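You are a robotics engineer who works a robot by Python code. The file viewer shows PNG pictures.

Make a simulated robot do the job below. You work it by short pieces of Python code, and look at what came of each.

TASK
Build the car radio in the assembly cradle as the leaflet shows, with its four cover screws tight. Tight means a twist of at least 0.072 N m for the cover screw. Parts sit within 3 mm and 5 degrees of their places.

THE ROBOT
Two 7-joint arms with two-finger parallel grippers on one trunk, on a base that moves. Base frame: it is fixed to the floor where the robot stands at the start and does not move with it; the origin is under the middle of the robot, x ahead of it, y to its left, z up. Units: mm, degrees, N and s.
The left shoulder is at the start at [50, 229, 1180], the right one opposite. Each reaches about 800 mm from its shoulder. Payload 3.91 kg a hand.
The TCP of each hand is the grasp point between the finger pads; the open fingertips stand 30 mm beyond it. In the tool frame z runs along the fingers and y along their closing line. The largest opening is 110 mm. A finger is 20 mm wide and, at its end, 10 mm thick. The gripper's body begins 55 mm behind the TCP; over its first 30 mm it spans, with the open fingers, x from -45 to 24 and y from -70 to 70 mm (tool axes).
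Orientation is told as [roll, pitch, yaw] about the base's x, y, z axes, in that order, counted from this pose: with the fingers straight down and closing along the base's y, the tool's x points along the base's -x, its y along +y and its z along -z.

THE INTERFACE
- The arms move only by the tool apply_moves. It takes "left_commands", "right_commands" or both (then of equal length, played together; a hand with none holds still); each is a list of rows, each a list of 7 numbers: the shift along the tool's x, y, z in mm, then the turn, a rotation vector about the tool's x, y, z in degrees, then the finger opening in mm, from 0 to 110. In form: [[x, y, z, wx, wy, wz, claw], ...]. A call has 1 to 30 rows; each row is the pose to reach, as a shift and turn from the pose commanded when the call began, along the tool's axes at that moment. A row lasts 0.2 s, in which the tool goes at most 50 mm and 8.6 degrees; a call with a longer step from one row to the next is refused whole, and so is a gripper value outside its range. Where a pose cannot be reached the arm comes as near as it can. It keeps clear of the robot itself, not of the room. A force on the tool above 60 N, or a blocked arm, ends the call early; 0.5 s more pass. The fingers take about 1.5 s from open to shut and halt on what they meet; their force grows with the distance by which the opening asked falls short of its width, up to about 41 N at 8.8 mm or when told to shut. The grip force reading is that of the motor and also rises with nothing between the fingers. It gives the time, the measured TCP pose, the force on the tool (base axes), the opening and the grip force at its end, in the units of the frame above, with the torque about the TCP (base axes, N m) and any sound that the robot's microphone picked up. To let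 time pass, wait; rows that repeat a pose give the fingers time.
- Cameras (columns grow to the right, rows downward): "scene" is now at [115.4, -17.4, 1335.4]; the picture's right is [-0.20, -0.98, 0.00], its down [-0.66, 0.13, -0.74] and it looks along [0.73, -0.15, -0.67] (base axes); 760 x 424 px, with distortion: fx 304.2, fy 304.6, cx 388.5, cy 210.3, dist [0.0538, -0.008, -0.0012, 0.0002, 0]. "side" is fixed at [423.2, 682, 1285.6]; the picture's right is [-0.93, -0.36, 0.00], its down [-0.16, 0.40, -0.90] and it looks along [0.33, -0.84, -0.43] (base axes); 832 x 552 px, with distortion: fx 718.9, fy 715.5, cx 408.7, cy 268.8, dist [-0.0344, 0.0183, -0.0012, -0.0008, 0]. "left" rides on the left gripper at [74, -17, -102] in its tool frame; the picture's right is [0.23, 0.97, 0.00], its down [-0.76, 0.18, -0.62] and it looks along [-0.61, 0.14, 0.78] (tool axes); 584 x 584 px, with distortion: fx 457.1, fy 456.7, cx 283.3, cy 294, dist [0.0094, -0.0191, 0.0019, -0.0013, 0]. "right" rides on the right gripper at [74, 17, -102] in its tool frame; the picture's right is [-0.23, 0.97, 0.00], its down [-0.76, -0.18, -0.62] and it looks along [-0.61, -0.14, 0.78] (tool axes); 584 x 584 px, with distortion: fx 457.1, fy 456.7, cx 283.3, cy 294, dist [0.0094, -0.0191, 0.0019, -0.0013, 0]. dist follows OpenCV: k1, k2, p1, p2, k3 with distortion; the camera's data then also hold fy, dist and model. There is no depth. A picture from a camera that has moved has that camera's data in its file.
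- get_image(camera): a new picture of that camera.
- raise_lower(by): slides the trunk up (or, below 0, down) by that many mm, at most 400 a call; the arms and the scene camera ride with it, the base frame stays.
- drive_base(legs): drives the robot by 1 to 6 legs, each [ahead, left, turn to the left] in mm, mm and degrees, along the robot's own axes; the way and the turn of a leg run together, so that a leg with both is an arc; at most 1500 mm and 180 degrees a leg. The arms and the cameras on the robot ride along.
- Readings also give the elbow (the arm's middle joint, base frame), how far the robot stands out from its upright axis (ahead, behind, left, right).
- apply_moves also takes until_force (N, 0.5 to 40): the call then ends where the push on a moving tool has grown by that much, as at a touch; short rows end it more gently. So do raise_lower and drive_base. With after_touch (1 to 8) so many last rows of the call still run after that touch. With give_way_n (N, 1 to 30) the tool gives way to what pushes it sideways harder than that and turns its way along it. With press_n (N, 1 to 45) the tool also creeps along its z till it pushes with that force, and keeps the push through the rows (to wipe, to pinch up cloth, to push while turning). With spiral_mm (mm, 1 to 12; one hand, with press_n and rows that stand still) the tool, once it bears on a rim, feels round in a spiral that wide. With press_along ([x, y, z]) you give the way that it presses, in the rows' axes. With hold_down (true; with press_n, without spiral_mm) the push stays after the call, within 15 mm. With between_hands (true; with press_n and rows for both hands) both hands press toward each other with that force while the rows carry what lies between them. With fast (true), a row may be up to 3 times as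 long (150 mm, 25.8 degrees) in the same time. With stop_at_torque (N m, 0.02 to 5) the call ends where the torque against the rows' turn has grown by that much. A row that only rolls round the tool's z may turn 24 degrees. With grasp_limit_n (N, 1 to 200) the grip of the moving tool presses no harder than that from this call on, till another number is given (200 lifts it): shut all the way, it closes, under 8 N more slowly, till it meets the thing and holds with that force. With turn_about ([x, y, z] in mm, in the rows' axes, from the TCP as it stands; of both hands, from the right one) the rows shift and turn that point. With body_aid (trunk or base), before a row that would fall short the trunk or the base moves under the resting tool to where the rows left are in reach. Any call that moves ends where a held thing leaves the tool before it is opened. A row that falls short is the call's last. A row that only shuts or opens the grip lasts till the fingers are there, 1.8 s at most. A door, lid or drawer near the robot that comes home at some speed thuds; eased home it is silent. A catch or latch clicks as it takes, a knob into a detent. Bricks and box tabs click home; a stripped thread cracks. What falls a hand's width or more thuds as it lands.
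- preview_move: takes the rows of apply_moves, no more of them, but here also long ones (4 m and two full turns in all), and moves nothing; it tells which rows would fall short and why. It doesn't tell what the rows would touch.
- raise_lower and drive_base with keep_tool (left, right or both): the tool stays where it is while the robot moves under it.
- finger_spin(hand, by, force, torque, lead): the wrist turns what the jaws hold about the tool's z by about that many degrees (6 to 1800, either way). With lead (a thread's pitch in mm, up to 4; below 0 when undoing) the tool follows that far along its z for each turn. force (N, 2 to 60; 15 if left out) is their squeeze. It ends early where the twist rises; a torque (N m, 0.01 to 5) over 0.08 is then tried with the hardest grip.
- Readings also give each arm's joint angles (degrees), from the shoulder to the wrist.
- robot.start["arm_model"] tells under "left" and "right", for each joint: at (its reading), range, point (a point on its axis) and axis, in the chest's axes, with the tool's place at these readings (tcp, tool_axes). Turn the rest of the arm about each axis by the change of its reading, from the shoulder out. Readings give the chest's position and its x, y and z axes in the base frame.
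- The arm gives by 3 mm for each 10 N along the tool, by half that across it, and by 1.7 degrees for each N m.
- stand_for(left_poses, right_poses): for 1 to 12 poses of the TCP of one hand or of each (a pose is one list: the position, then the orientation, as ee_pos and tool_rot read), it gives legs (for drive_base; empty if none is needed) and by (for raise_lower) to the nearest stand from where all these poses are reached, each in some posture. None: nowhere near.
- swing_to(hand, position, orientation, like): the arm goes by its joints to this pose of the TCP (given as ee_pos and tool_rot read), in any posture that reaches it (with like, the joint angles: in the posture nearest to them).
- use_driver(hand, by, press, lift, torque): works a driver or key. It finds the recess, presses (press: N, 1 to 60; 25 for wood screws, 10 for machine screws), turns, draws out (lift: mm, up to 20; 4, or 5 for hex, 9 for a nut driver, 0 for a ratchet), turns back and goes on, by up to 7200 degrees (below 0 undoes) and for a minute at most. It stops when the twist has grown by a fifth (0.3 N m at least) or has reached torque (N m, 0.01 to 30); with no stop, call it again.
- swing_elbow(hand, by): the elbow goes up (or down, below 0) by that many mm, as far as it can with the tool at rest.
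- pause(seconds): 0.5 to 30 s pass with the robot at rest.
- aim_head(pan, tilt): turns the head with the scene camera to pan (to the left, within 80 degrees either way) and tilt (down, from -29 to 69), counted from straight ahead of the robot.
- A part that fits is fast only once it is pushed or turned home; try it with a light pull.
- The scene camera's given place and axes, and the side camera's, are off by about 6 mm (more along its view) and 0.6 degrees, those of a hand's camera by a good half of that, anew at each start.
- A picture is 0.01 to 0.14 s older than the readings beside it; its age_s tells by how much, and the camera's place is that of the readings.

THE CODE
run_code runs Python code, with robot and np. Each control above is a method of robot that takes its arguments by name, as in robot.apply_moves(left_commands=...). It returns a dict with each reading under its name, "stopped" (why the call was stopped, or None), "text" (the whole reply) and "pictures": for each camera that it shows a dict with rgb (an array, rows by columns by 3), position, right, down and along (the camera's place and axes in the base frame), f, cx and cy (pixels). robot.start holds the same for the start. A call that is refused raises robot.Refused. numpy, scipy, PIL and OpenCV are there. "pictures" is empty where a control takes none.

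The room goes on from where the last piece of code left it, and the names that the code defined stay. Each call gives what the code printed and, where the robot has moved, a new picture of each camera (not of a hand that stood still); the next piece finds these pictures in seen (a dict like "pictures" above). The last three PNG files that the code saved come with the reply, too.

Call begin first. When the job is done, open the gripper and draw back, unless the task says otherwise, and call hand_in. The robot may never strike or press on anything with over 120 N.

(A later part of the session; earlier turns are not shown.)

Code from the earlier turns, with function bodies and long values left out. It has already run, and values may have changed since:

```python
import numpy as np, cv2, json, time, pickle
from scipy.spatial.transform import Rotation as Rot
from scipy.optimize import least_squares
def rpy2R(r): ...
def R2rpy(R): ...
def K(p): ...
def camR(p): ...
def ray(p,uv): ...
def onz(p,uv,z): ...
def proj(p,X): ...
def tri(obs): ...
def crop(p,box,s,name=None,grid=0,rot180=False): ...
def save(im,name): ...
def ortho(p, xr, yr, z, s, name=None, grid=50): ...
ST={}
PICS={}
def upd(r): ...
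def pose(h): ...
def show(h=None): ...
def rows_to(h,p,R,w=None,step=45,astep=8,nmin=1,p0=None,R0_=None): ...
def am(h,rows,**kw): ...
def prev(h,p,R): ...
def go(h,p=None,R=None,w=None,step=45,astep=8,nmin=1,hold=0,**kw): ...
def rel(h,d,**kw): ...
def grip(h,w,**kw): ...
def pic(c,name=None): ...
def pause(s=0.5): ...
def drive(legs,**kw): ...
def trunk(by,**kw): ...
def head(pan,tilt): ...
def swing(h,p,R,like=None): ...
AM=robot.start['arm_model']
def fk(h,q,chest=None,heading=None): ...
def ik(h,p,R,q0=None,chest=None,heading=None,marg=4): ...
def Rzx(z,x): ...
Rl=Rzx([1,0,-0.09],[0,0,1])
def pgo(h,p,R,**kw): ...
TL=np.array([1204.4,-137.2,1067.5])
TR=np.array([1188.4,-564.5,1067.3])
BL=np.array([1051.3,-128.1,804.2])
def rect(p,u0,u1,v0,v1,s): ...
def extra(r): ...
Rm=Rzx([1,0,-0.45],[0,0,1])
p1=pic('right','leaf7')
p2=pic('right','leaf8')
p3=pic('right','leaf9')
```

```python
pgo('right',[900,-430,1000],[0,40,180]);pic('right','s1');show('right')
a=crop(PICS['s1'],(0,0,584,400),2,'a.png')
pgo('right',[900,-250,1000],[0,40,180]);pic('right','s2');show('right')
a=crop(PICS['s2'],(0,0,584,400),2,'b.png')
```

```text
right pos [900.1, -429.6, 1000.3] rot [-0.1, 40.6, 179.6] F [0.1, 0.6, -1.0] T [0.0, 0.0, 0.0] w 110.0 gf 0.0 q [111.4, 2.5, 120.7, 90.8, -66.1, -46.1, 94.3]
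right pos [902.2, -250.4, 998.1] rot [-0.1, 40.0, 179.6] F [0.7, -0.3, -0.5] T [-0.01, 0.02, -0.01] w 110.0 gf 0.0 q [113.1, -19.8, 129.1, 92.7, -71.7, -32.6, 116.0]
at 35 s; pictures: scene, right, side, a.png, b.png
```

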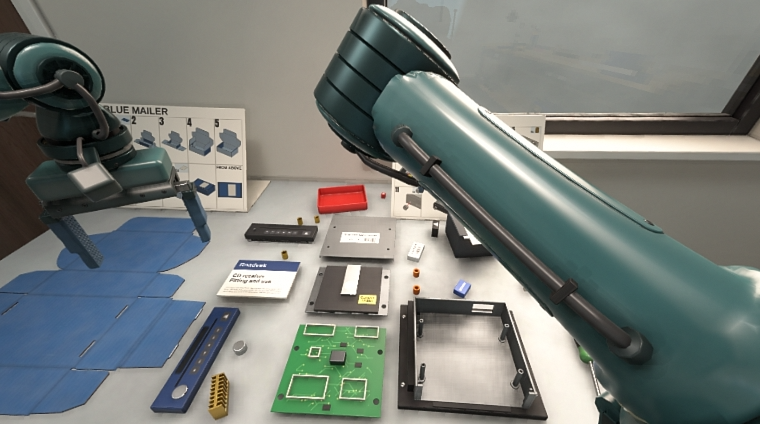

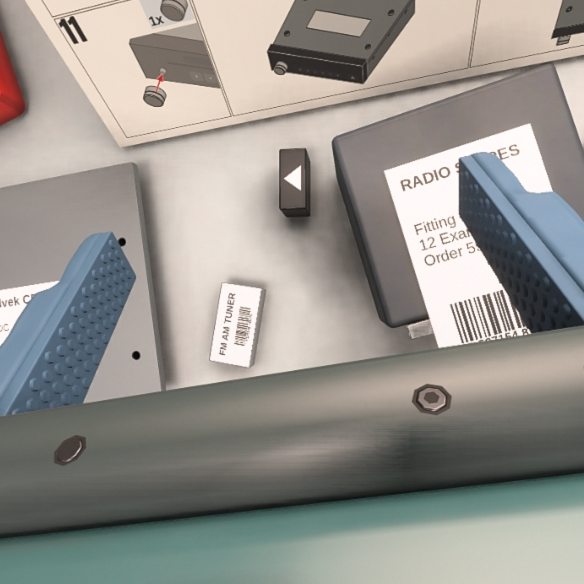

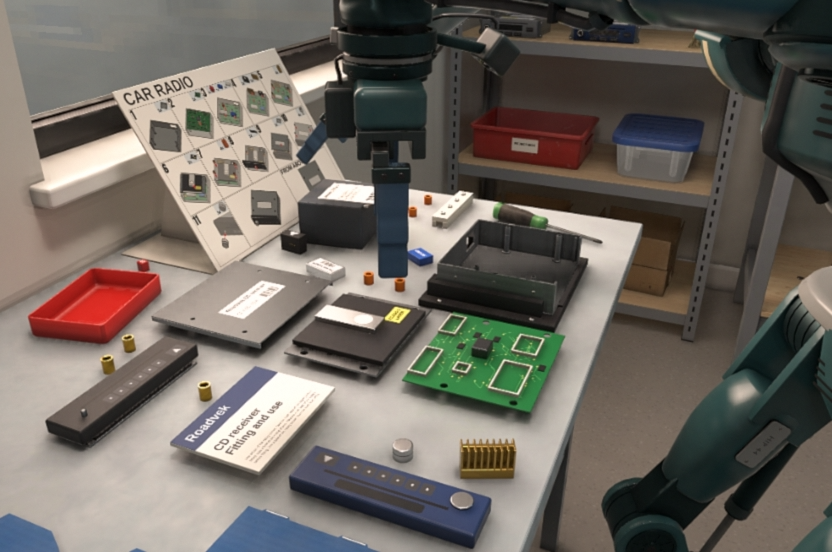

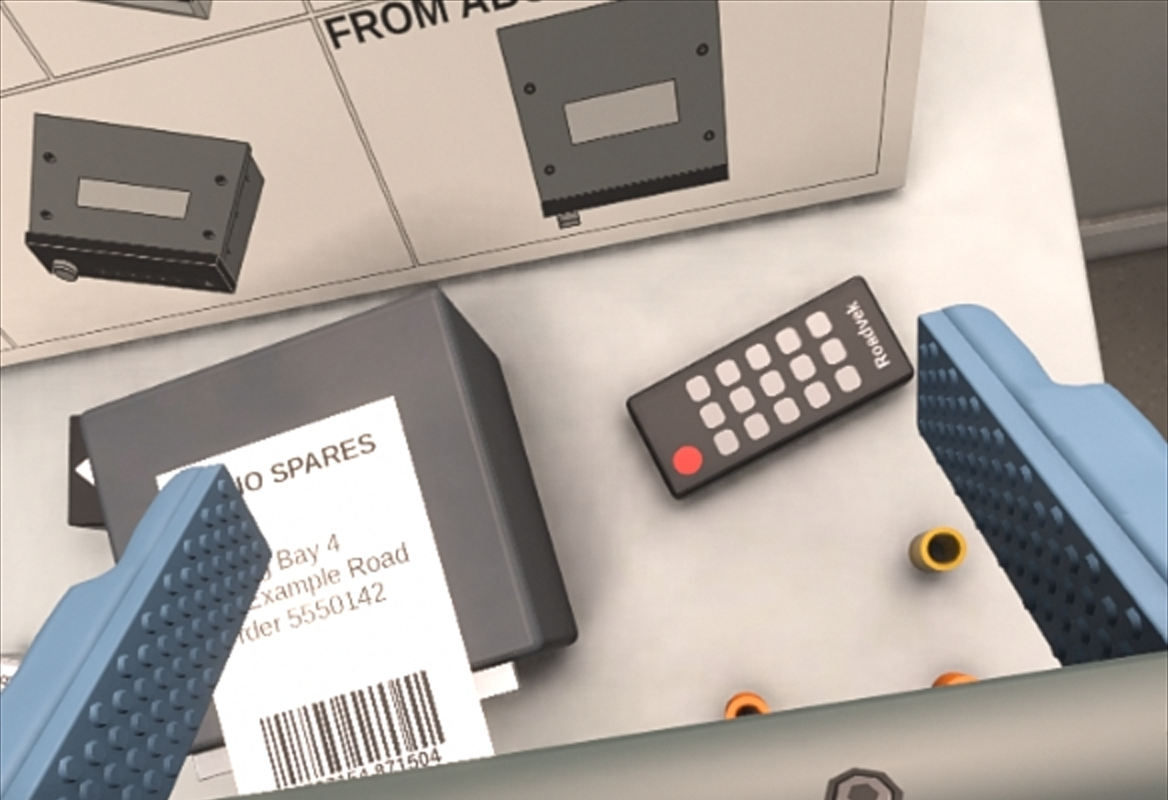

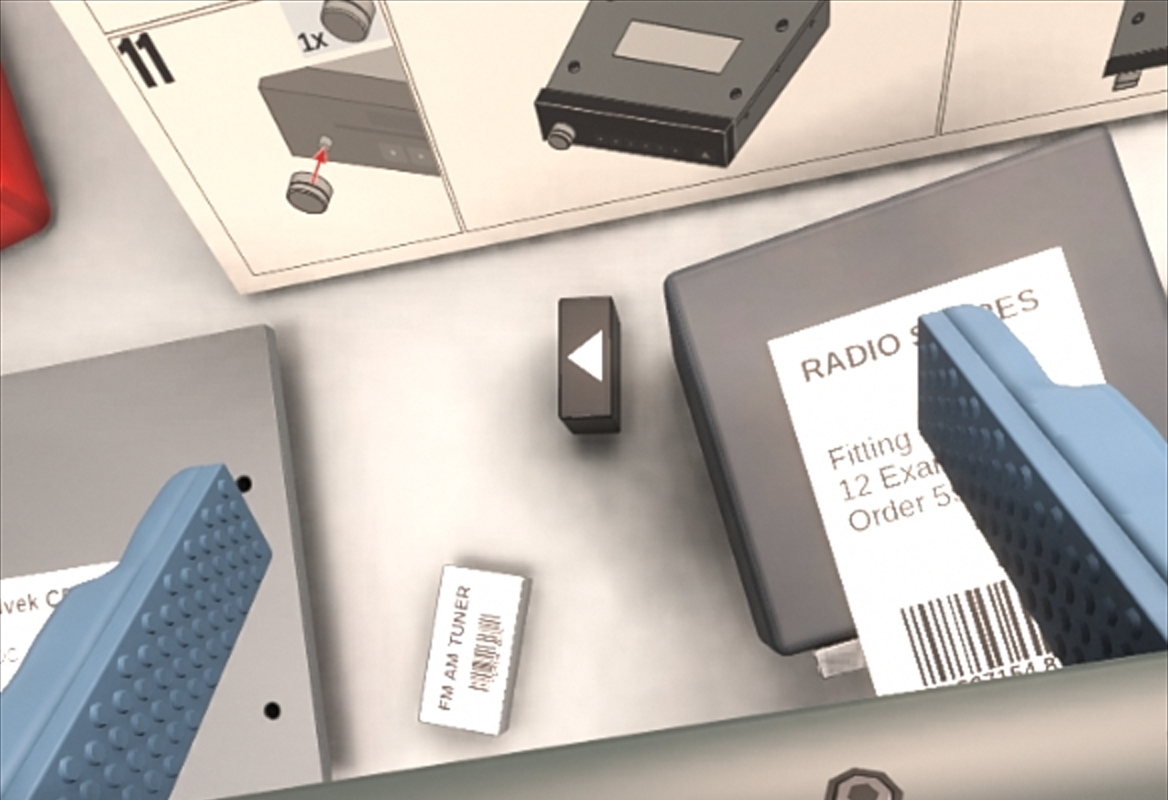

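```python
def postures(h,p,R,n=40,chest=None,heading=None,seed=0):
    rng=np.random.default_rng(seed); rg=np.array(AM[h]['range']); out=[]
    for i in range(n):
        q,e=ik(h,np.array(p,float),R,q0=rng.uniform(rg[:,0]+10,rg[:,1]-10),chest=chest,heading=heading)
        if e<1:
            m=np.min(np.minimum(q-rg[:,0],rg[:,1]-q)); el=fk(h,q,chest,heading)[2][3]
            out.append((round(m),q.round(),el.round()))
    out.sort(key=lambda t:-t[0]); return out
for o in postures('right',[720,-330,1020],[0,0,0]): print(o)
```

```text
(26, array([ -22.,  121.,    8.,  109.,  -66.,   66., -132.]), array([ 520., -522., 1325.]))
(25, array([-22., 122.,   7., 110., 115., -65.,  47.]), array([ 519., -520., 1329.]))
(25, array([-22., 122.,   7., 110., 114., -65.,  47.]), array([ 519., -521., 1327.]))
(25, array([-22., 122.,   7., 110., 115., -65.,  47.]), array([ 519., -519., 1330.]))
(19, array([ 83.,  80., -77., 110.,  91., -96.,  54.]), array([ 530., -560., 1177.]))
(18, array([ 82.,  80., -75., 110.,  91., -97.,  54.]), array([ 530., -560., 1175.]))
(16, array([ -21.,  131.,   -1.,  109.,  -57.,   57., -138.]), array([ 518., -489., 1365.]))
(13, array([  58.,   78.,  -48.,  110.,  -93.,  102., -126.]), array([ 532., -556., 1148.]))
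(7, array([ 138.,   -6.,  140.,  109., -138.,  -47.,  -35.]), array([ 524., -207., 1402.]))
(5, array([-61., 101.,  63., 109.,  95., -90.,  54.]), array([ 527., -561., 1209.]))
(5, array([125., -18., 124., 110.,  62.,  61., 131.]), array([ 531., -139., 1345.]))
(4, array([ 123.,  -19.,  122.,  109., -116.,  -63.,  -50.]), array([ 532., -132., 1336.]))
(4, array([ 123.,  -19.,  122.,  109., -116.,  -63.,  -50.]), array([ 532., -132., 1336.]))
(4, array([  39.,   70.,  -23.,  110.,   81., -111.,   53.]), array([ 536., -543., 1105.]))
(4, array([123., -19., 122., 110.,  64.,  64., 130.]), array([ 532., -132., 1336.]))
(4, array([  39.,   70.,  -23.,  110.,   81., -111.,   53.]), array([ 536., -543., 1105.]))
(4, array([  39.,   70.,  -23.,  110.,   81., -111.,   53.]), array([ 536., -543., 1105.]))
(4, array([ 123.,  -19.,  122.,  109., -116.,  -63.,  -50.]), array([ 532., -132., 1336.]))
(4, array([141.,  -3., 143., 110.,  36.,  45., 149.]), array([ 523., -225., 1412.]))
(4, array([141.,  -3., 143., 110.,  36.,  45., 149.]), array([ 523., -225., 1412.]))
(4, array([123., -19., 122., 110.,  64.,  63., 130.]), array([ 532., -132., 1336.]))
(4, array([  39.,   70.,  -23.,  109.,  -99.,  111., -127.]), array([ 536., -543., 1106.]))
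(4, array([-62., 101.,  64., 109.,  95., -90.,  54.]), array([ 527., -561., 1208.]))
(4, array([  39.,   70.,  -23.,  110.,   81., -111.,   53.]), array([ 536., -543., 1105.]))
(4, array([141.,  -3., 143., 109.,  36.,  45., 149.]), array([ 523., -225., 1412.]))
at 35 s; pictures: none, as the robot has not moved
```

```python
pgo('right',[880,-330,1060],[0,40,180]);show('right')
try:
    swing('right',[740,-345,1080],[0,0,180],like=[-13,133,0,101,-50,70,32])
except robot.Refused as e: print(e)
show('right');print(ST['right_elbow'])
```

```text
right pos [879.2, -329.3, 1060.1] rot [-0.3, 39.6, -179.8] F [0.7, -0.3, 0.1] T [-0.03, 0.04, 0.05] w 110.0 gf 0.1 q [120.7, -14.3, 122.4, 99.8, -76.0, -42.7, 108.2]
right pos [741.4, -345.1, 1079.6] rot [0.0, 0.0, 179.8] F [0.2, 0.2, 0.9] T [0.03, 0.04, 0.04] w 110.0 gf 0.0 q [-15.5, 132.1, 0.3, 102.0, -51.2, 66.9, 35.1]
[501.7, -492.0, 1378.7]
at 45 s; pictures: scene, right, side
```

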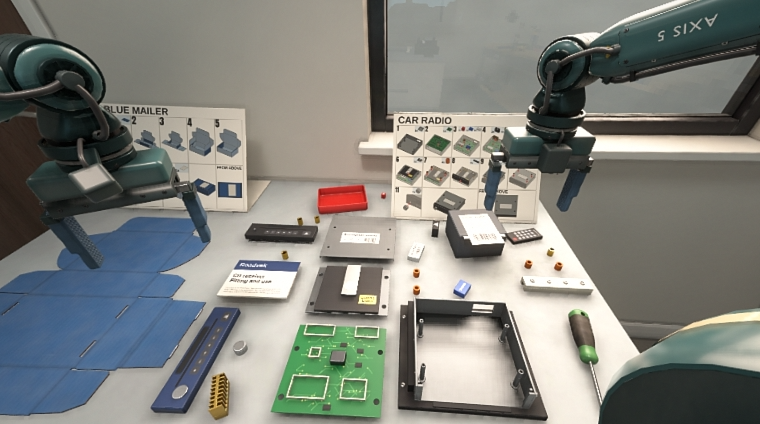

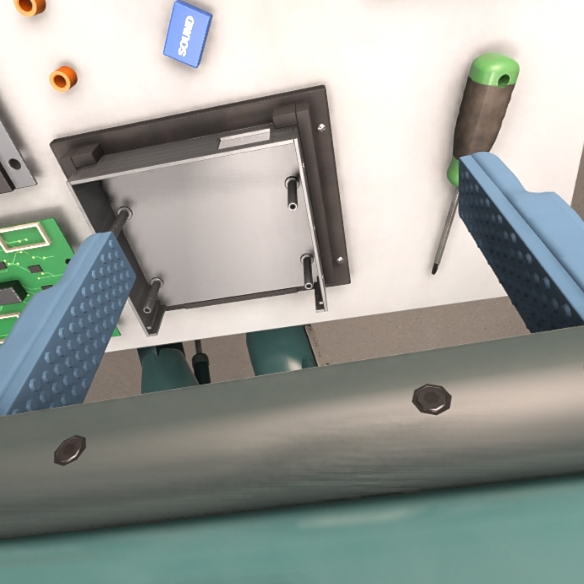

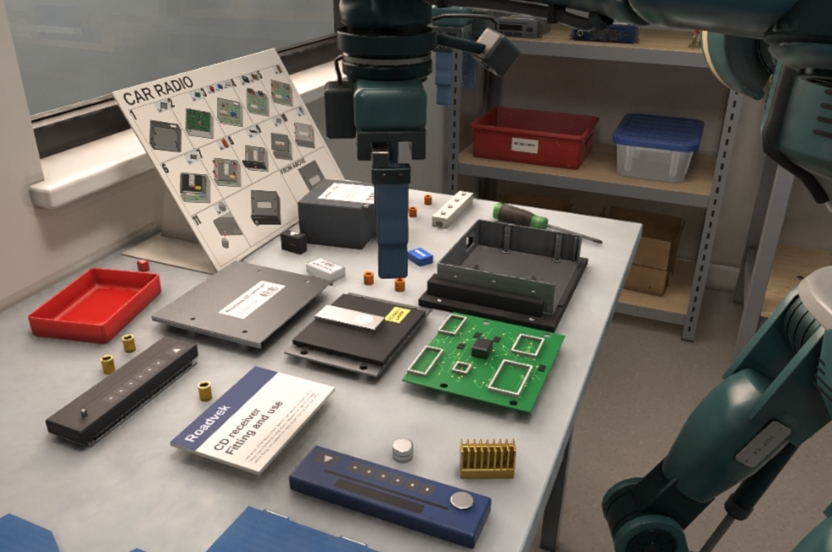

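```python
def lookpose(h,T,R,D):
    R=np.array(R,float)
    if R.shape==(3,): R=rpy2R(R)
    sg=1 if h=='right' else -1
    t=np.array([74-0.426*D,sg*(17-0.095*D),-102+D])
    return np.array(T,float)-R@t,R
def look(h,T,R,D,name=None,**kw):
    p,R=lookpose(h,T,R,D); pgo(h,p,R,**kw); pause(0.5); return pic(h,name)
pgo('left',[400,300,1100],[0,0,40]);show('left')
T=[610,-35,818]
i=0
for yaw,D,ro,pi in [(-178,300,0,0),(-135,260,0,0),(-90,280,0,0),(-90,220,12,0),(-45,240,0,0),(0,300,0,0),(0,220,0,0),(0,260,0,15),(0,260,-15,0),(40,260,0,0),(75,260,0,0)]:
    try:
        look('right',T,[ro,pi,yaw],D,'c%d'%i);show('right');i+=1
    except RuntimeError: pass
def sheet(names,name,cols=4,s=0.6):
    ims=[cv2.resize(PICS[n]['rgb'][:420],None,fx=s,fy=s,interpolation=cv2.INTER_AREA) for n in names]
    while len(ims)%cols: ims.append(ims[0]*0)
    save(np.vstack([np.hstack(ims[i:i+cols]) for i in range(0,len(ims),cols)]),name)
sheet(['c%d'%k for k in range(i)],'a.png'); NC=i
```

```text
left pos [397.5, 302.0, 1102.1] rot [-0.1, -0.3, 39.9] F [-0.4, 0.1, 0.5] T [-0.02, 0.03, -0.03] w 109.9 gf 0.0 q [118.8, 70.6, -100.8, 119.0, -74.0, 99.4, -116.2]
PREVIEW: right hand would fall short: row 8 (row 8: joint 1, 2 at its end (1 is at the shoulder); short by 16.0 mm and 0.0 degrees; another posture of the arm reaches the last pose; with body_aid the robot looks for a place from which the rows are in reach)
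PREVIEW: right hand would fall short: row 7, 8 (row 7: joint 1, 2 at its end (1 is at the shoulder); short by 11.0 mm and 1.0 degrees; another posture of the arm reaches the last pose; with body_aid the robot looks for a place from which the rows are in reach)
PREVIEW: right hand would fall short: row 10, 11, 12 (row 10: joint 1, 2 at its end (1 is at the shoulder); short by 11.0 mm and 3.0 degrees; another posture of the arm reaches the last pose; with body_aid the robot looks for a place from which the rows are in reach)
PREVIEW: right hand would fall short: row 10, 11, 12 (row 10: joint 1, 2 at its end (1 is at the shoulder); short by 18.0 mm and 4.0 degrees; another posture of the arm reaches the last pose; with body_aid the robot looks for a place from which the rows are in reach)
PREVIEW: right hand would fall short: row 15, 16, 17 (row 15: joint 1, 2 at its end (1 is at the shoulder); short by 24.0 mm and 8.0 degrees; another posture of the arm reaches the last pose; with body_aid the robot looks for a place from which the rows are in reach)
PREVIEW: right hand would fall short: row 14, 15, 16, 17, 18, 19, 20, 21, 22, 23 (row 14: joint 2, 7 at its end (1 is at the shoulder); short by 18.0 mm and 8.0 degrees; another posture of the arm reaches the last pose; with body_aid the robot looks for a place from which the rows are in reach)
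PREVIEW: right hand would fall short: row 14, 15, 16, 17, 18, 19, 20, 21, 22, 23 (row 14: joint 2, 7 at its end (1 is at the shoulder); short by 18.0 mm and 8.0 degrees; another posture of the arm reaches the last pose; with body_aid the robot looks for a place from which the rows are in reach)
PREVIEW: right hand would fall short: row 14, 15, 16, 17, 18, 19, 20, 21, 22, 23 (row 14: joint 2, 7 at its end (1 is at the shoulder); short by 6.0 mm and 3.0 degrees; another posture of the arm reaches the last pose; with body_aid the robot looks for a place from which the rows are in reach)
PREVIEW: right hand would fall short: row 12, 13, 14, 15, 16, 17, 18, 19, 20, 21, 22, 23 (row 12: joint 2, 7 at its end (1 is at the shoulder); short by 11.0 mm and 4.0 degrees; another posture of the arm reaches the last pose; with body_aid the robot looks for a place from which the rows are in reach)
PREVIEW: right hand would fall short: row 13, 14, 15, 16, 17, 18 (row 13: joint 2, 7 at its end (1 is at the shoulder); short by 18.0 mm and 7.0 degrees; another posture of the arm reaches the last pose; with body_aid the robot looks for a place from which the rows are in reach)
PREVIEW: right hand would fall short: row 12, 13, 14 (row 12: joint 2, 7 at its end (1 is at the shoulder); short by 14.0 mm and 4.0 degrees; another posture of the arm reaches the last pose; with body_aid the robot looks for a place from which the rows are in reach)
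Traceback (most recent call last):
  File "code17", line 21, in <module>
    sheet(['c%d'%k for k in range(i)],'a.png'); NC=i
    ~~~~~^^^^^^^^^^^^^^^^^^^^^^^^^^^^^^^^^^^^^
  File "code17", line 20, in sheet
    save(np.vstack([np.hstack(ims[i:i+cols]) for i in range(0,len(ims),cols)]),name)
         ~~~~~~~~~^^^^^^^^^^^^^^^^^^^^^^^^^^^^^^^^^^^^^^^^^^^^^^^^^^^^^^^^^^^^
ValueError: need at least one array to concatenate
at 47 s; pictures: scene, left, side
```

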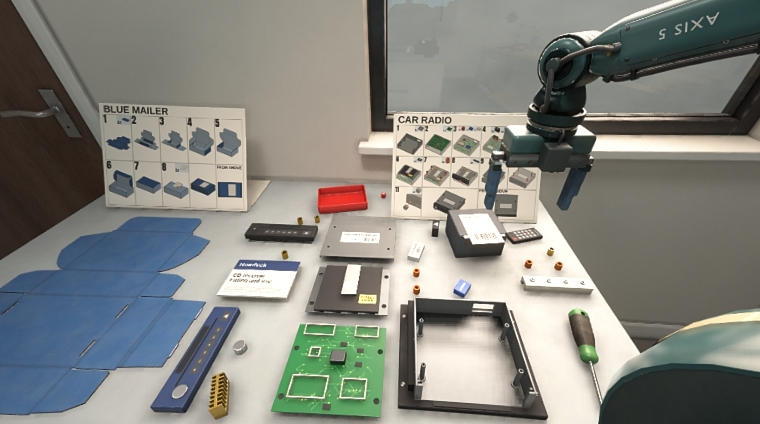

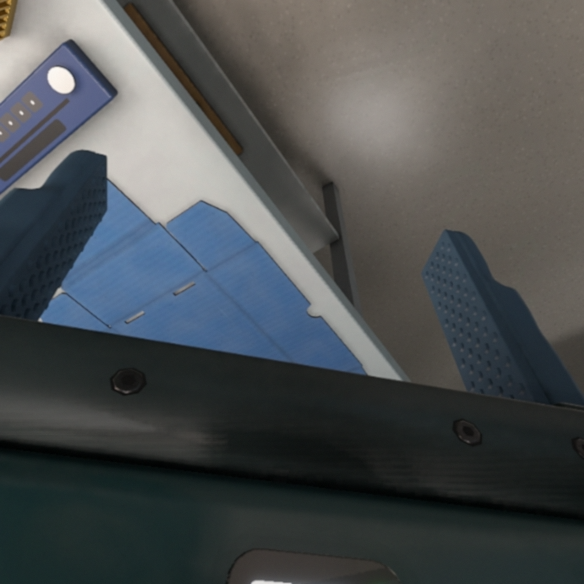

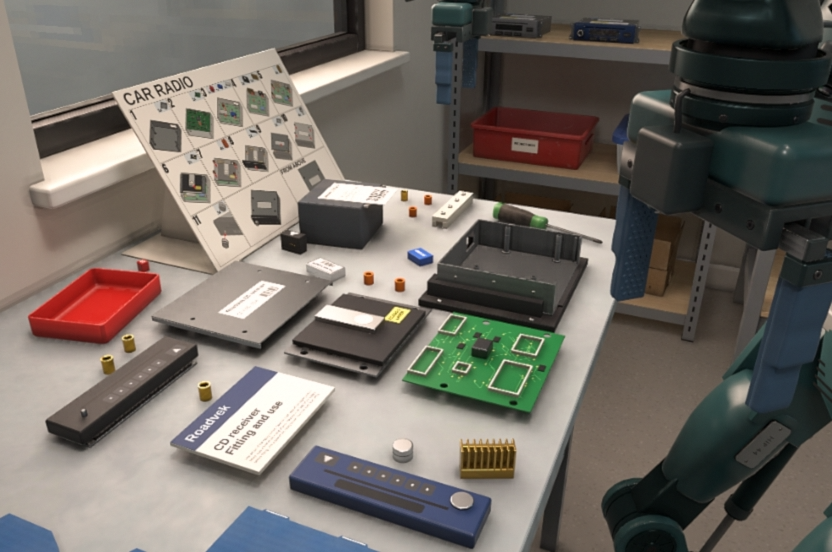

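```python
for o in postures('right',[660,-250,1060],[0,0,-90],n=50): print(o)
```

```text
(24, array([ 131.,   69., -122.,  120.,  -75.,   89.,  -18.]), array([ 549., -529., 1253.]))
(24, array([-40., 114.,  46., 120., -73.,  84., -19.]), array([ 544., -526., 1275.]))
(24, array([-32., 118.,  36., 120., -69.,  79., -21.]), array([ 536., -519., 1301.]))
(24, array([ 127.,   70., -118.,  120.,  -76.,   90.,  -18.]), array([ 551., -530., 1245.]))
(17, array([103.,  72., -91., 120., -80.,  98., -16.]), array([ 560., -530., 1205.]))
(17, array([-21., 130.,  18., 120., -60.,  66., -27.]), array([ 517., -490., 1361.]))
(16, array([-24., 124.,  24., 120., 116., -71., 156.]), array([ 525., -504., 1337.]))
(16, array([101.,  72., -89., 120., -81.,  99., -16.]), array([ 560., -530., 1202.]))
(11, array([-44., 112.,  51., 120., 106., -86., 161.]), array([ 546., -528., 1265.]))
(10, array([-18., 137.,  11., 120., -54.,  60., -32.]), array([ 506., -466., 1391.]))
(10, array([ 84.,  71., -68., 120., -84., 105., -15.]), array([ 566., -525., 1173.]))
(8, array([101.,  72., -88., 120.,  99., -99., 164.]), array([ 561., -529., 1201.]))
(8, array([ 112.,   72., -101.,  120.,  101.,  -95.,  164.]), array([ 557., -531., 1219.]))
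(7, array([  80.,   70.,  -65.,  120.,   96., -106.,  165.]), array([ 567., -523., 1167.]))
(7, array([  91.,   72.,  -76.,  120.,   97., -102.,  165.]), array([ 564., -527., 1185.]))
(6, array([ 146.,   64., -141.,  120.,  109.,  -81.,  160.]), array([ 539., -522., 1292.]))
(4, array([ 68.,  68., -50., 120., -87., 111., -14.]), array([ 571., -516., 1142.]))
(4, array([ 68.,  68., -50., 120., -87., 111., -14.]), array([ 571., -516., 1142.]))
(4, array([ 68.,  68., -50., 120., -87., 111., -14.]), array([ 571., -516., 1142.]))
(4, array([-62., 109.,  72., 120., 102., -93., 163.]), array([ 555., -531., 1229.]))
(4, array([  68.,   68.,  -50.,  120.,   93., -111.,  166.]), array([ 571., -516., 1141.]))
(4, array([-17., 143.,   7., 120., 132., -55., 143.]), array([ 497., -444., 1411.]))
(4, array([ 147.,   63., -143.,  120.,  110.,  -80.,  159.]), array([ 537., -520., 1297.]))
(4, array([-17., 143.,   7., 120., 132., -55., 143.]), array([ 497., -444., 1411.]))
at 47 s; pictures: none, as the robot has not moved
```

```python
pgo('right',[720,-300,1090],[0,0,-60]);show('right')
ok=False
for P,R,like in [([740,-250,1090],[0,0,0],[115,55,-110,100,105,-85,50]),([740,-250,1090],[0,0,-60],[115,55,-110,100,-75,85,-60])]:
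    try:
        q,e=ik('right',np.array(P,float),R,q0=like);print(q,e)
        swing('right',P,R,like=q);ok=True;break
    except robot.Refused as e: print(e)
show('right');print(ST['right_elbow'])
```

```text
right pos [720.4, -301.4, 1089.8] rot [-0.2, -0.2, -59.7] F [-0.1, -0.4, -0.2] T [0.01, 0.01, 0.0] w 110.0 gf 0.1 q [-22.1, 121.5, 21.7, 106.3, -63.0, 79.2, -69.5]
[ 120.86   63.07 -111.14  100.39  104.49  -94.19   60.29] 0.0005314137183424166
right pos [739.9, -249.2, 1090.5] rot [0.2, -0.1, -0.2] F [-0.2, 0.4, 0.2] T [-0.01, -0.03, -0.03] w 110.0 gf 0.1 q [116.1, 63.9, -105.2, 100.5, 102.6, -96.0, 61.0]
[578.0, -501.2, 1245.5]
at 56 s; pictures: scene, right, side
```

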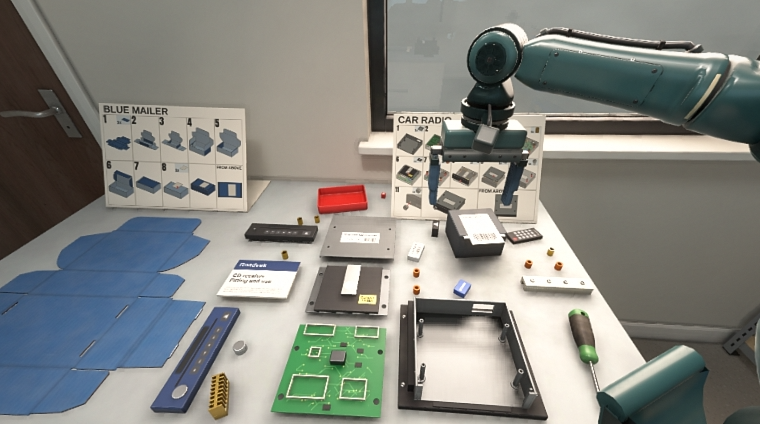

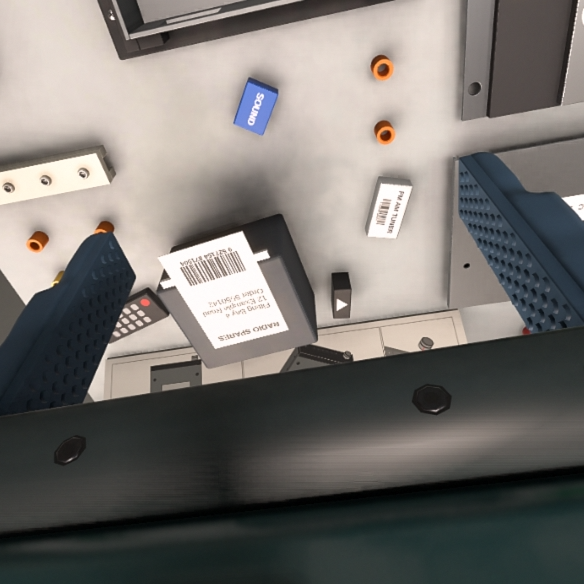

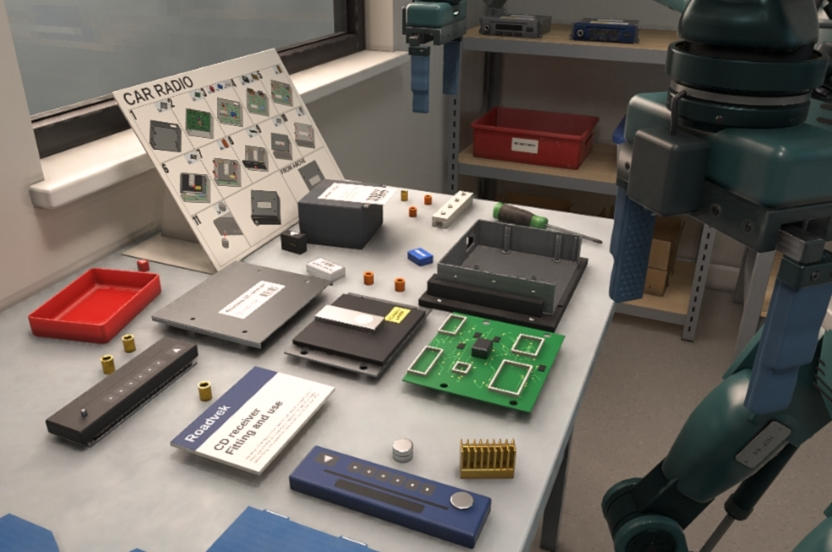

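```python
T=[610,-35,818]
i=0
for yaw,D,ro,pi in [(0,300,0,0),(-45,250,0,0),(-70,280,0,0),(0,220,0,0),(0,260,0,-15),(0,260,15,0),(0,260,-15,0),(45,260,0,0),(90,240,0,0),(90,300,12,0),(135,260,0,0),(180,280,0,0),(180,220,0,10)]:
    try:
        look('right',T,[ro,pi,yaw],D,'c%d'%i);show('right');i+=1
    except RuntimeError: pass
NC=i
sheet(['c%d'%k for k in range(i)],'a.png')
```

```text
right pos [554.6, -23.1, 1014.2] rot [-0.1, 0.3, 0.4] F [0.2, 0.3, 0.0] T [-0.01, -0.02, 0.0] w 110.0 gf 0.2 q [107.4, 26.1, -104.1, 113.7, 102.2, -78.3, 109.0]
right pos [592.9, -7.8, 967.0] rot [0.1, -0.2, -45.3] F [-0.2, -0.4, -0.3] T [0.01, -0.02, 0.01] w 110.0 gf 0.1 q [105.0, 23.4, -111.2, 105.4, 99.6, -72.2, 148.1]
right pos [604.3, 9.8, 996.6] rot [0.0, -0.1, -70.0] F [0.5, 0.0, 0.5] T [-0.01, -0.02, -0.01] w 110.0 gf 0.0 q [107.8, 21.0, -110.2, 100.5, 104.4, -74.1, 169.5]
right pos [588.9, -32.0, 934.8] rot [0.2, -0.2, 0.2] F [0.3, 0.9, 0.2] T [0.04, 0.03, 0.06] w 110.0 gf 0.0 q [100.9, 27.2, -112.5, 109.6, 93.5, -70.2, 104.8]
right pos [536.6, -25.2, 962.0] rot [0.0, -14.9, 0.1] F [0.0, -0.6, -0.7] T [0.01, 0.0, -0.03] w 110.0 gf 0.1 q [107.5, 17.8, -112.7, 122.5, 83.1, -76.0, 129.2]
right pos [572.6, -69.2, 971.2] rot [14.7, 0.2, -0.4] F [-0.1, -0.7, 0.0] T [0.01, 0.03, 0.05] w 110.0 gf 0.1 q [105.0, 44.4, -111.2, 126.6, 88.2, -61.0, 106.9]
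right pos [572.1, 12.0, 968.5] rot [-14.7, 0.1, 0.4] F [0.3, -0.6, 0.0] T [0.0, -0.03, 0.0] w 110.0 gf 0.1 q [104.2, 9.8, -111.1, 93.9, 107.0, -85.3, 103.0]
right pos [577.8, -54.8, 979.1] rot [-0.2, 0.0, 44.7] F [0.1, 0.0, -0.9] T [-0.01, 0.02, 0.02] w 110.0 gf 0.1 q [104.0, 32.4, -107.9, 116.2, 96.4, -75.8, 61.4]
right pos [604.4, -63.4, 954.9] rot [0.0, 0.0, 89.8] F [0.3, 0.8, 0.2] T [0.01, 0.0, -0.01] w 110.0 gf 0.0 q [100.9, 34.5, -109.6, 112.8, 93.3, -74.3, 11.4]
right pos [638.5, -88.1, 1012.8] rot [12.0, 0.2, 90.2] F [-0.2, 0.8, -0.7] T [-0.03, -0.03, -0.01] w 110.0 gf 0.1 q [102.7, 40.8, -103.4, 102.8, 110.4, -84.3, -6.2]
right pos [631.6, -67.5, 977.9] rot [0.0, -0.1, 135.2] F [-0.9, -0.8, -0.5] T [0.0, -0.02, 0.02] w 110.0 gf 0.0 q [101.2, 37.1, -105.6, 109.3, 95.6, -78.8, -39.8]
right pos [655.0, -43.1, 994.1] rot [0.2, 0.1, 179.9] F [1.1, -0.7, -0.1] T [-0.04, 0.01, 0.0] w 110.0 gf 0.0 q [100.1, 33.0, -102.2, 100.9, 96.9, -82.0, -88.3]
right pos [610.5, -40.2, 939.4] rot [-0.3, 9.8, 179.8] F [-0.5, 0.4, 0.3] T [-0.01, -0.02, -0.03] w 110.0 gf 0.0 q [96.8, 29.6, -107.9, 113.0, 80.1, -77.2, -69.9]
at 82 s; pictures: scene, right, side, a.png
```

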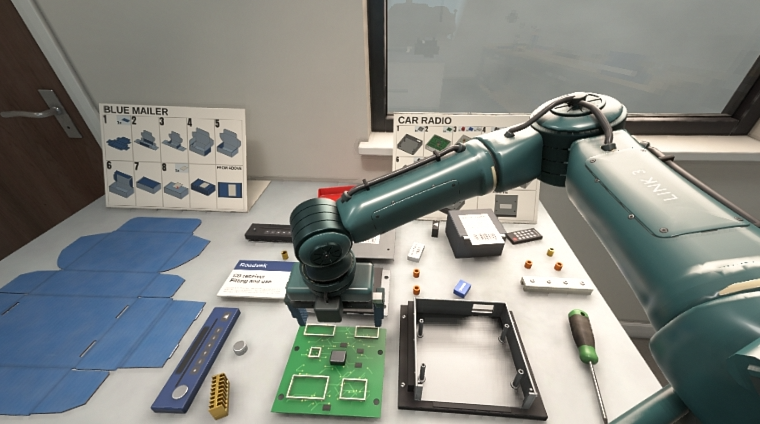

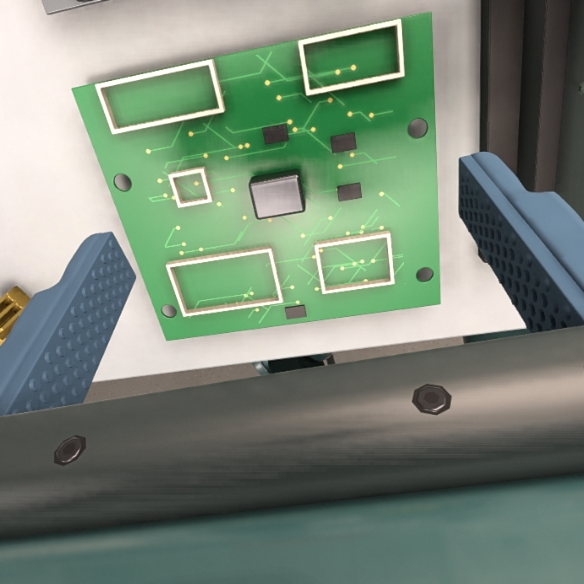

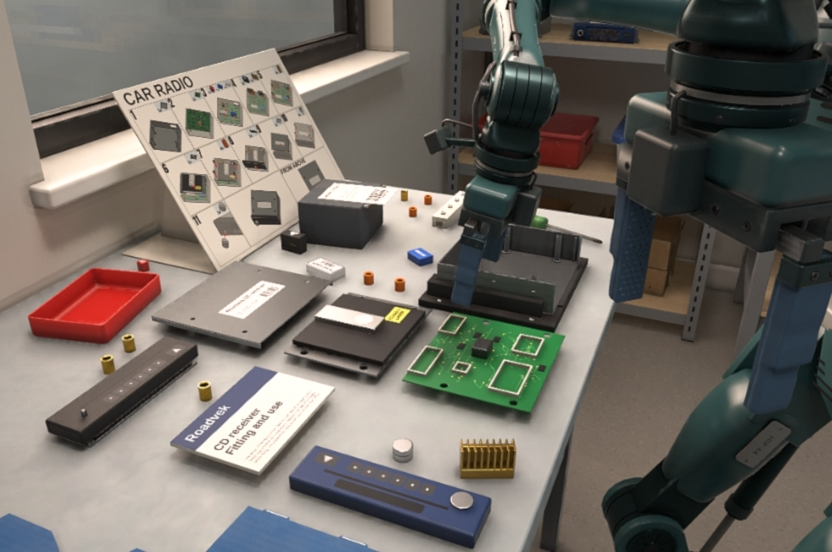

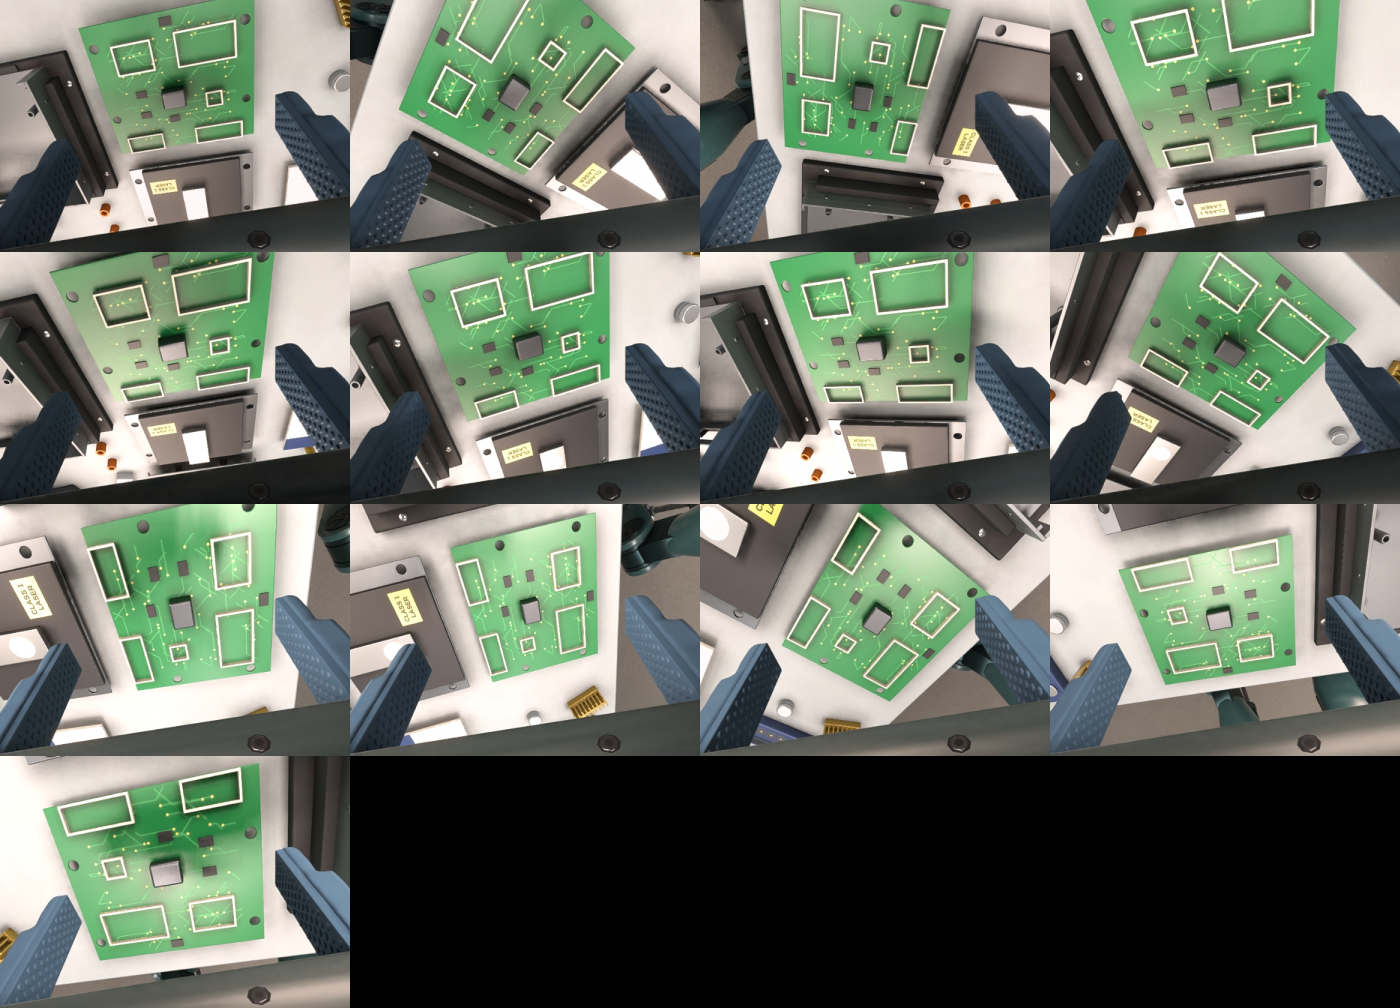

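```python
from scipy import ndimage as ndi
from scipy.spatial import cKDTree
def dots(p):
    im=p['rgb'].astype(float); R,G,B=im[...,0],im[...,1],im[...,2]
    y=R-B
    g=ndi.gaussian_filter(y,1.2)-ndi.gaussian_filter(y,4)
    green=ndi.gaussian_filter(((G-R>15)&(G-B>15)).astype(float),5)
    mx=(g==ndi.maximum_filter(g,5))&(g>9)&(green>0.55)
    out=[]
    for v,u in zip(*np.nonzero(mx)):
        if v<5 or u<5 or u>578 or v>400: continue
        w=g[v-3:v+4,u-3:u+4]-0.4*g[v,u]; w=np.maximum(w,0)
        vv,uu=np.mgrid[v-3:v+4,u-3:u+4]
        out.append([(w*uu).sum()/w.sum(),(w*vv).sum()/w.sum()])
    return np.array(out)
D={i:dots(PICS['c%d'%i]) for i in range(NC)}
print([len(D[i]) for i in D])
XY={i:onz(PICS['c%d'%i],D[i],818)[:,:2] for i in D}
ref=XY[12]
tracks={}
for i in D:
    d=(ref[:,None]-XY[i][None]).reshape(-1,2); d=d[np.abs(d).max(1)<14]
    t=cKDTree(d); n=np.array([len(x) for x in t.query_ball_point(d,1.0)]); off=d[n.argmax()]
    A=XY[i]+off
    for it in range(4):
        dist,j=cKDTree(ref).query(A); m=dist<(2.0 if it<2 else 1.0)
        M=np.linalg.lstsq(np.c_[XY[i][m],np.ones(m.sum())],ref[j[m]],rcond=None)[0]; A=np.c_[XY[i],np.ones(len(A))]@M
    dist,j=cKDTree(ref).query(A); m=dist<0.8
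    print(i,off,m.sum(),dist[m].mean())
    for a,b in zip(np.nonzero(m)[0],j[m]): tracks.setdefault(b,[]).append((i,D[i][a]))
tracks={k:v for k,v in tracks.items() if len(v)>=6}; print(len(tracks))
```

```text
[66, 65, 102, 45, 44, 100, 63, 94, 86, 106, 93, 92, 79]
0 [ 3.43 -2.17] 44 0.18222415560180708
1 [ 2.3  -3.56] 46 0.12276695977390642
2 [ 2.56 -3.56] 47 0.14348825805487503
3 [ 4.26 -2.74] 39 0.1194483106653833
4 [ 2.72 -1.88] 39 0.15200862615786961
5 [ 3.7  -1.97] 47 0.151749482068395
6 [ 2.96 -1.29] 42 0.1293650209587478
7 [4.35 0.52] 49 0.17568031636170514
8 [ 0.9  -1.03] 46 0.17175242429674317
9 [ 2.76 -0.44] 41 0.13161121012840973
10 [0.97 1.48] 48 0.22227266848069158
11 [-1.28 -0.38] 45 0.19263456192162193
12 [0. 0.] 79 1.1579301298082122e-13
46
at 82 s; pictures: none, as the robot has not moved
```

```python
CAL={'right':np.zeros(6),'left':np.zeros(6)}
def corr(p,d):
    q=dict(p); Rc=camR(p); q['position']=np.array(p['position'])+Rc@d[:3]
    Rn=Rc@Rot.from_rotvec(np.radians(d[3:6])).as_matrix()
    q['right'],q['down'],q['along']=Rn.T; return q
def bundle(names,tracks,X0,pv=None,prior=(3,0.4)):
    keys=list(tracks); n=len(names)
    obs=[[(a,uv) for a,k in enumerate(keys) for (ii,uv) in tracks[k] if ii==i] for i in range(n)]
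    idx=[np.array([a for a,_ in o]) for o in obs]; UV=[np.array([u for _,u in o]) for o in obs]
    def f(x):
        d=x[:6]; X=x[6:6+3*len(keys)].reshape(-1,3); res=[d[:3]/prior[0]*0.2,d[3:]/prior[1]*0.2]
        for i in range(n):
            if len(idx[i])==0: continue
            q=corr(PICS[names[i]],d)
            if pv:
                e=x[6+3*len(keys)+6*i:][:6]; q=corr(q,e); res+=[e[:3]/pv[0]*0.2,e[3:]/pv[1]*0.2]
            res.append((proj(q,X[idx[i]])-UV[i]).ravel())
        return np.concatenate(res)
    x0=np.r_[np.zeros(6),X0.ravel(),np.zeros(6*n if pv else 0)]
    s=least_squares(f,x0,loss='soft_l1',f_scale=0.5)
    C=np.linalg.inv(s.jac.T@s.jac)*0.04
    return s,np.sqrt(np.diag(C))[:6],keys
names=['c%d'%i for i in range(NC)]
X0=np.array([[*ref[k],818] for k in tracks])
s,sd,keys=bundle(names,tracks,X0)
print(s.x[:6],sd,np.sqrt(np.mean(s.fun**2)));X=s.x[6:].reshape(-1,3);print(X[:,2].mean(),X[:,2].std())
s2,sd,keys=bundle(names,tracks,X0,pv=(0.3,0.05))
print(s2.x[:6],sd,np.sqrt(np.mean(s2.fun**2)));X=s2.x[6:6+3*len(keys)].reshape(-1,3);print(X[:,2].mean(),X[:,2].std())
print(s2.x[6+3*len(keys):].reshape(-1,6))
print(np.linalg.lstsq(np.c_[X[:,:2]-X[:,:2].mean(0),np.ones(len(X))],X[:,2],rcond=None)[0]*[1000,1000,1])
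# believed mount
for n in names:
    p=PICS[n]; print(p['R'].T@(p['position']-p['tcp']),Rot.from_matrix(p['R'].T@camR(p)).as_rotvec(degrees=True))
```

```text
[ -2.28   4.89 -10.25  -0.15   0.57  -0.57] [0.1  0.22 0.55 0.03 0.04 0.1 ] 1.2052750990044483
819.7378095130201 0.20372772168485592
[ 0.19  1.93 -1.36 -0.18  0.   -0.26] [0.37 0.55 1.28 0.03 0.11 0.13] 0.14761281173540072
818.8399371054071 0.11660170701199356
[[-0.04 -0.03 -0.03  0.01  0.01 -0.04]
 [-0.19  0.1   0.27 -0.02 -0.01 -0.04]
 [ 0.33  0.03 -0.07 -0.02  0.11 -0.05]
 [-0.3   0.37  0.55 -0.08 -0.06 -0.01]
 [-0.17 -0.33 -0.03  0.08 -0.01  0.02]
 [ 0.17  0.02 -0.5  -0.01 -0.    0.1 ]
 [ 0.32 -0.65  0.76  0.06  0.04  0.02]
 [ 0.32  0.53  0.53 -0.08  0.02  0.01]
 [ 0.84 -0.77 -1.29  0.11  0.04  0.02]
 [-0.2  -0.29 -0.5   0.05 -0.02  0.02]
 [-0.27  0.35  1.1  -0.05 -0.05 -0.01]
 [-0.01  0.48 -0.04 -0.04 -0.   -0.01]
 [-0.66  0.02 -1.26  0.   -0.06 -0.02]]
[ -0.09  -1.52 818.84]
[  73.82   17.03 -102.14] [-27.41 -34.63  98.77]
[  73.49   17.54 -101.93] [-27.36 -34.5   98.68]
[  73.38   16.02 -101.03] [-27.37 -34.56  98.86]
[  73.58   18.41 -101.99] [-27.23 -34.23  98.95]
[  74.58   16.07 -101.49] [-27.37 -34.6   98.73]
[  73.89   16.77 -101.82] [-27.32 -34.46  98.65]
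[  74.47   17.68 -103.34] [-27.37 -34.66  98.74]
[  75.26   16.86 -100.66] [-27.3  -34.27  98.79]
[  72.56   16.35 -101.1 ] [-27.4  -34.35  98.71]
[  74.67   17.17 -100.67] [-27.57 -34.63  98.56]
[  75.28   18.37 -100.13] [-27.24 -34.45  98.67]
[  74.61   18.52 -101.01] [-27.26 -34.58  98.77]
[  72.38   18.29 -100.34] [-27.37 -34.39  98.77]
at 82 s; pictures: none, as the robot has not moved
```

```python
for k in range(4):
    r=robot.get_image(camera='right'); p=r['pictures']['right']
    print([ (a,b) for a,b in r.items() if a in('right_ee_pos','right_tool_rot','clock')],p['position'],p['along'])
    r=pause(0.5); print('  pause',r['right_ee_pos'],r['right_tool_rot'],r['right_joint angles'],r['chest position'],r['robot x, y, heading'])
print(robot.get_image(camera='right')['text'])
MT=np.mean([PICS[n]['R'].T@(PICS[n]['position']-PICS[n]['tcp']) for n in names],0)
MR=Rot.from_matrix([PICS[n]['R'].T@camR(PICS[n]) for n in names]).mean().as_matrix()
print(MT,MR.T)
for n in names:
    p=dict(PICS[n]); p['position']=p['tcp']+p['R']@MT; p['right'],p['down'],p['along']=(p['R']@MR).T; PICS[n+'t']=p
nt=[n+'t' for n in names]
s,sd,keys=bundle(nt,tracks,X0);print(s.x[:6],sd,np.sqrt(np.mean(s.fun**2)))
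s2,sd,keys=bundle(nt,tracks,X0,pv=(0.3,0.05))
print(s2.x[:6],sd,np.sqrt(np.mean(s2.fun**2)));print(s2.x[6+3*len(keys):].reshape(-1,6))
```

```text
[] [ 664.7  -59.2 1050.5] [-0.46  0.15 -0.87]
  pause [610.6, -40.2, 939.4] [-0.3, 9.8, 179.8] [96.8, 29.7, -107.9, 113.0, 80.1, -77.2, -70.0] [192.8, -129.1, 1180.8] [189.8, -128.3, 25.0]
[] [ 664.8  -59.2 1050.5] [-0.46  0.15 -0.87]
  pause [610.7, -40.2, 939.5] [-0.3, 9.8, 179.8] [96.8, 29.7, -107.9, 113.0, 80.1, -77.2, -70.0] [192.8, -129.2, 1180.8] [189.8, -128.3, 25.0]
[] [ 664.9  -59.2 1050.6] [-0.46  0.15 -0.87]
  pause [610.7, -40.2, 939.5] [-0.3, 9.8, 179.8] [96.8, 29.7, -107.9, 113.0, 80.1, -77.2, -70.0] [192.8, -129.2, 1180.8] [189.8, -128.3, 25.0]
[] [ 664.9  -59.2 1050.6] [-0.46  0.15 -0.87]
  pause [610.6, -40.2, 939.4] [-0.3, 9.8, 179.8] [96.8, 29.7, -107.9, 113.0, 80.1, -77.2, -70.0] [192.8, -129.2, 1180.8] [189.8, -128.3, 25.0]
taken
[  74.     17.31 -101.36] [[-0.23  0.97  0.  ]
 [-0.76 -0.18 -0.62]
 [-0.61 -0.14  0.78]]
[ 3.32  3.68 -6.03 -0.22 -0.42 -0.83] [0.1  0.15 0.45 0.01 0.03 0.09] 0.9701926010618573
[ 0.53  2.93 -1.47 -0.15 -0.04 -0.2 ] [0.36 0.53 1.08 0.03 0.1  0.13] 0.14698164201782
[[-0.13  0.63 -0.15 -0.08 -0.02 -0.  ]
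 [ 0.11  0.46 -0.08 -0.04  0.04 -0.09]
 [-0.36  0.16  0.57 -0.06 -0.03 -0.  ]
 [ 0.82  0.14 -0.11  0.01  0.01  0.16]
 [-1.1  -0.13  0.1   0.02 -0.07 -0.  ]
 [ 0.27  0.04 -0.61 -0.01  0.03  0.03]
 [ 0.16  0.32 -0.89 -0.03 -0.    0.02]
 [ 0.14 -0.76  0.55  0.07  0.02  0.01]
 [ 0.46  0.08 -0.02  0.05  0.06 -0.02]
 [-0.05 -0.1   0.01 -0.03  0.03 -0.04]
 [-0.27 -1.08  1.28  0.08 -0.03 -0.07]
 [-0.09 -0.11 -0.24  0.01 -0.03  0.02]
 [-0.13 -0.06 -0.03  0.   -0.    0.02]]
at 84 s; pictures: scene, side
```

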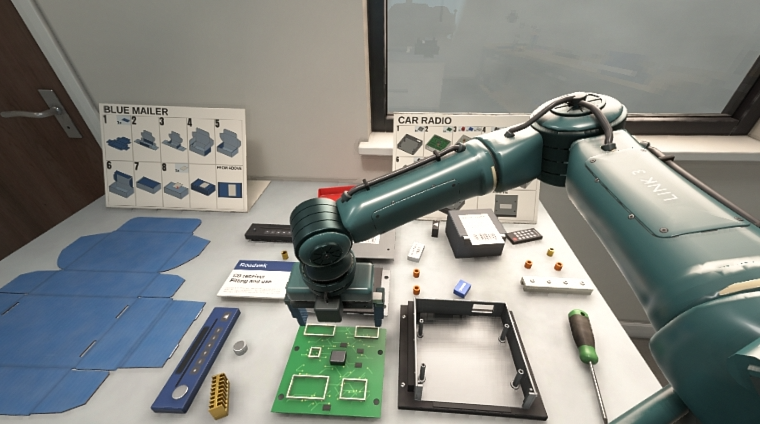

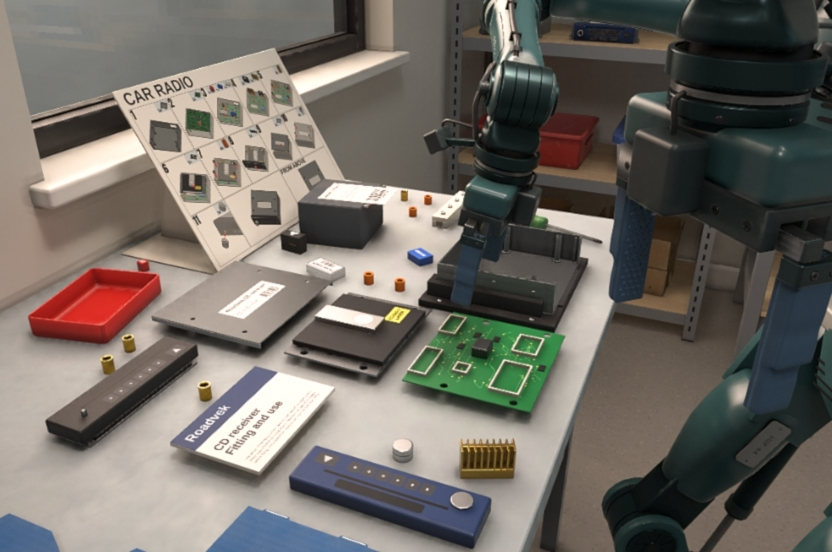

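```python
pgo('right',[620,-200,1000],[0,0,90]); pgo('right',[560,-420,960],[0,0,0])
for w in (110,80,50,25,0):
    grip('right',w); pause(0.5); p=pic('right','f%d'%w); print(w,ST['right_width'],ST['right_gripper_force'])
save(np.vstack([np.hstack([crop(PICS['f%d'%w],(60,120,560,420),1.4) for w in ws]) for ws in ((110,80),(50,25))]),'a.png')
crop(PICS['f0'],(200,150,400,400),4,'b.png',grid=20);
```

```text
110 110.0 0.1
80 79.9 0.0
50 50.1 0.1
25 25.2 0.0
0 0.0 31.5
at 95 s; pictures: scene, right, side, a.png, b.png
```

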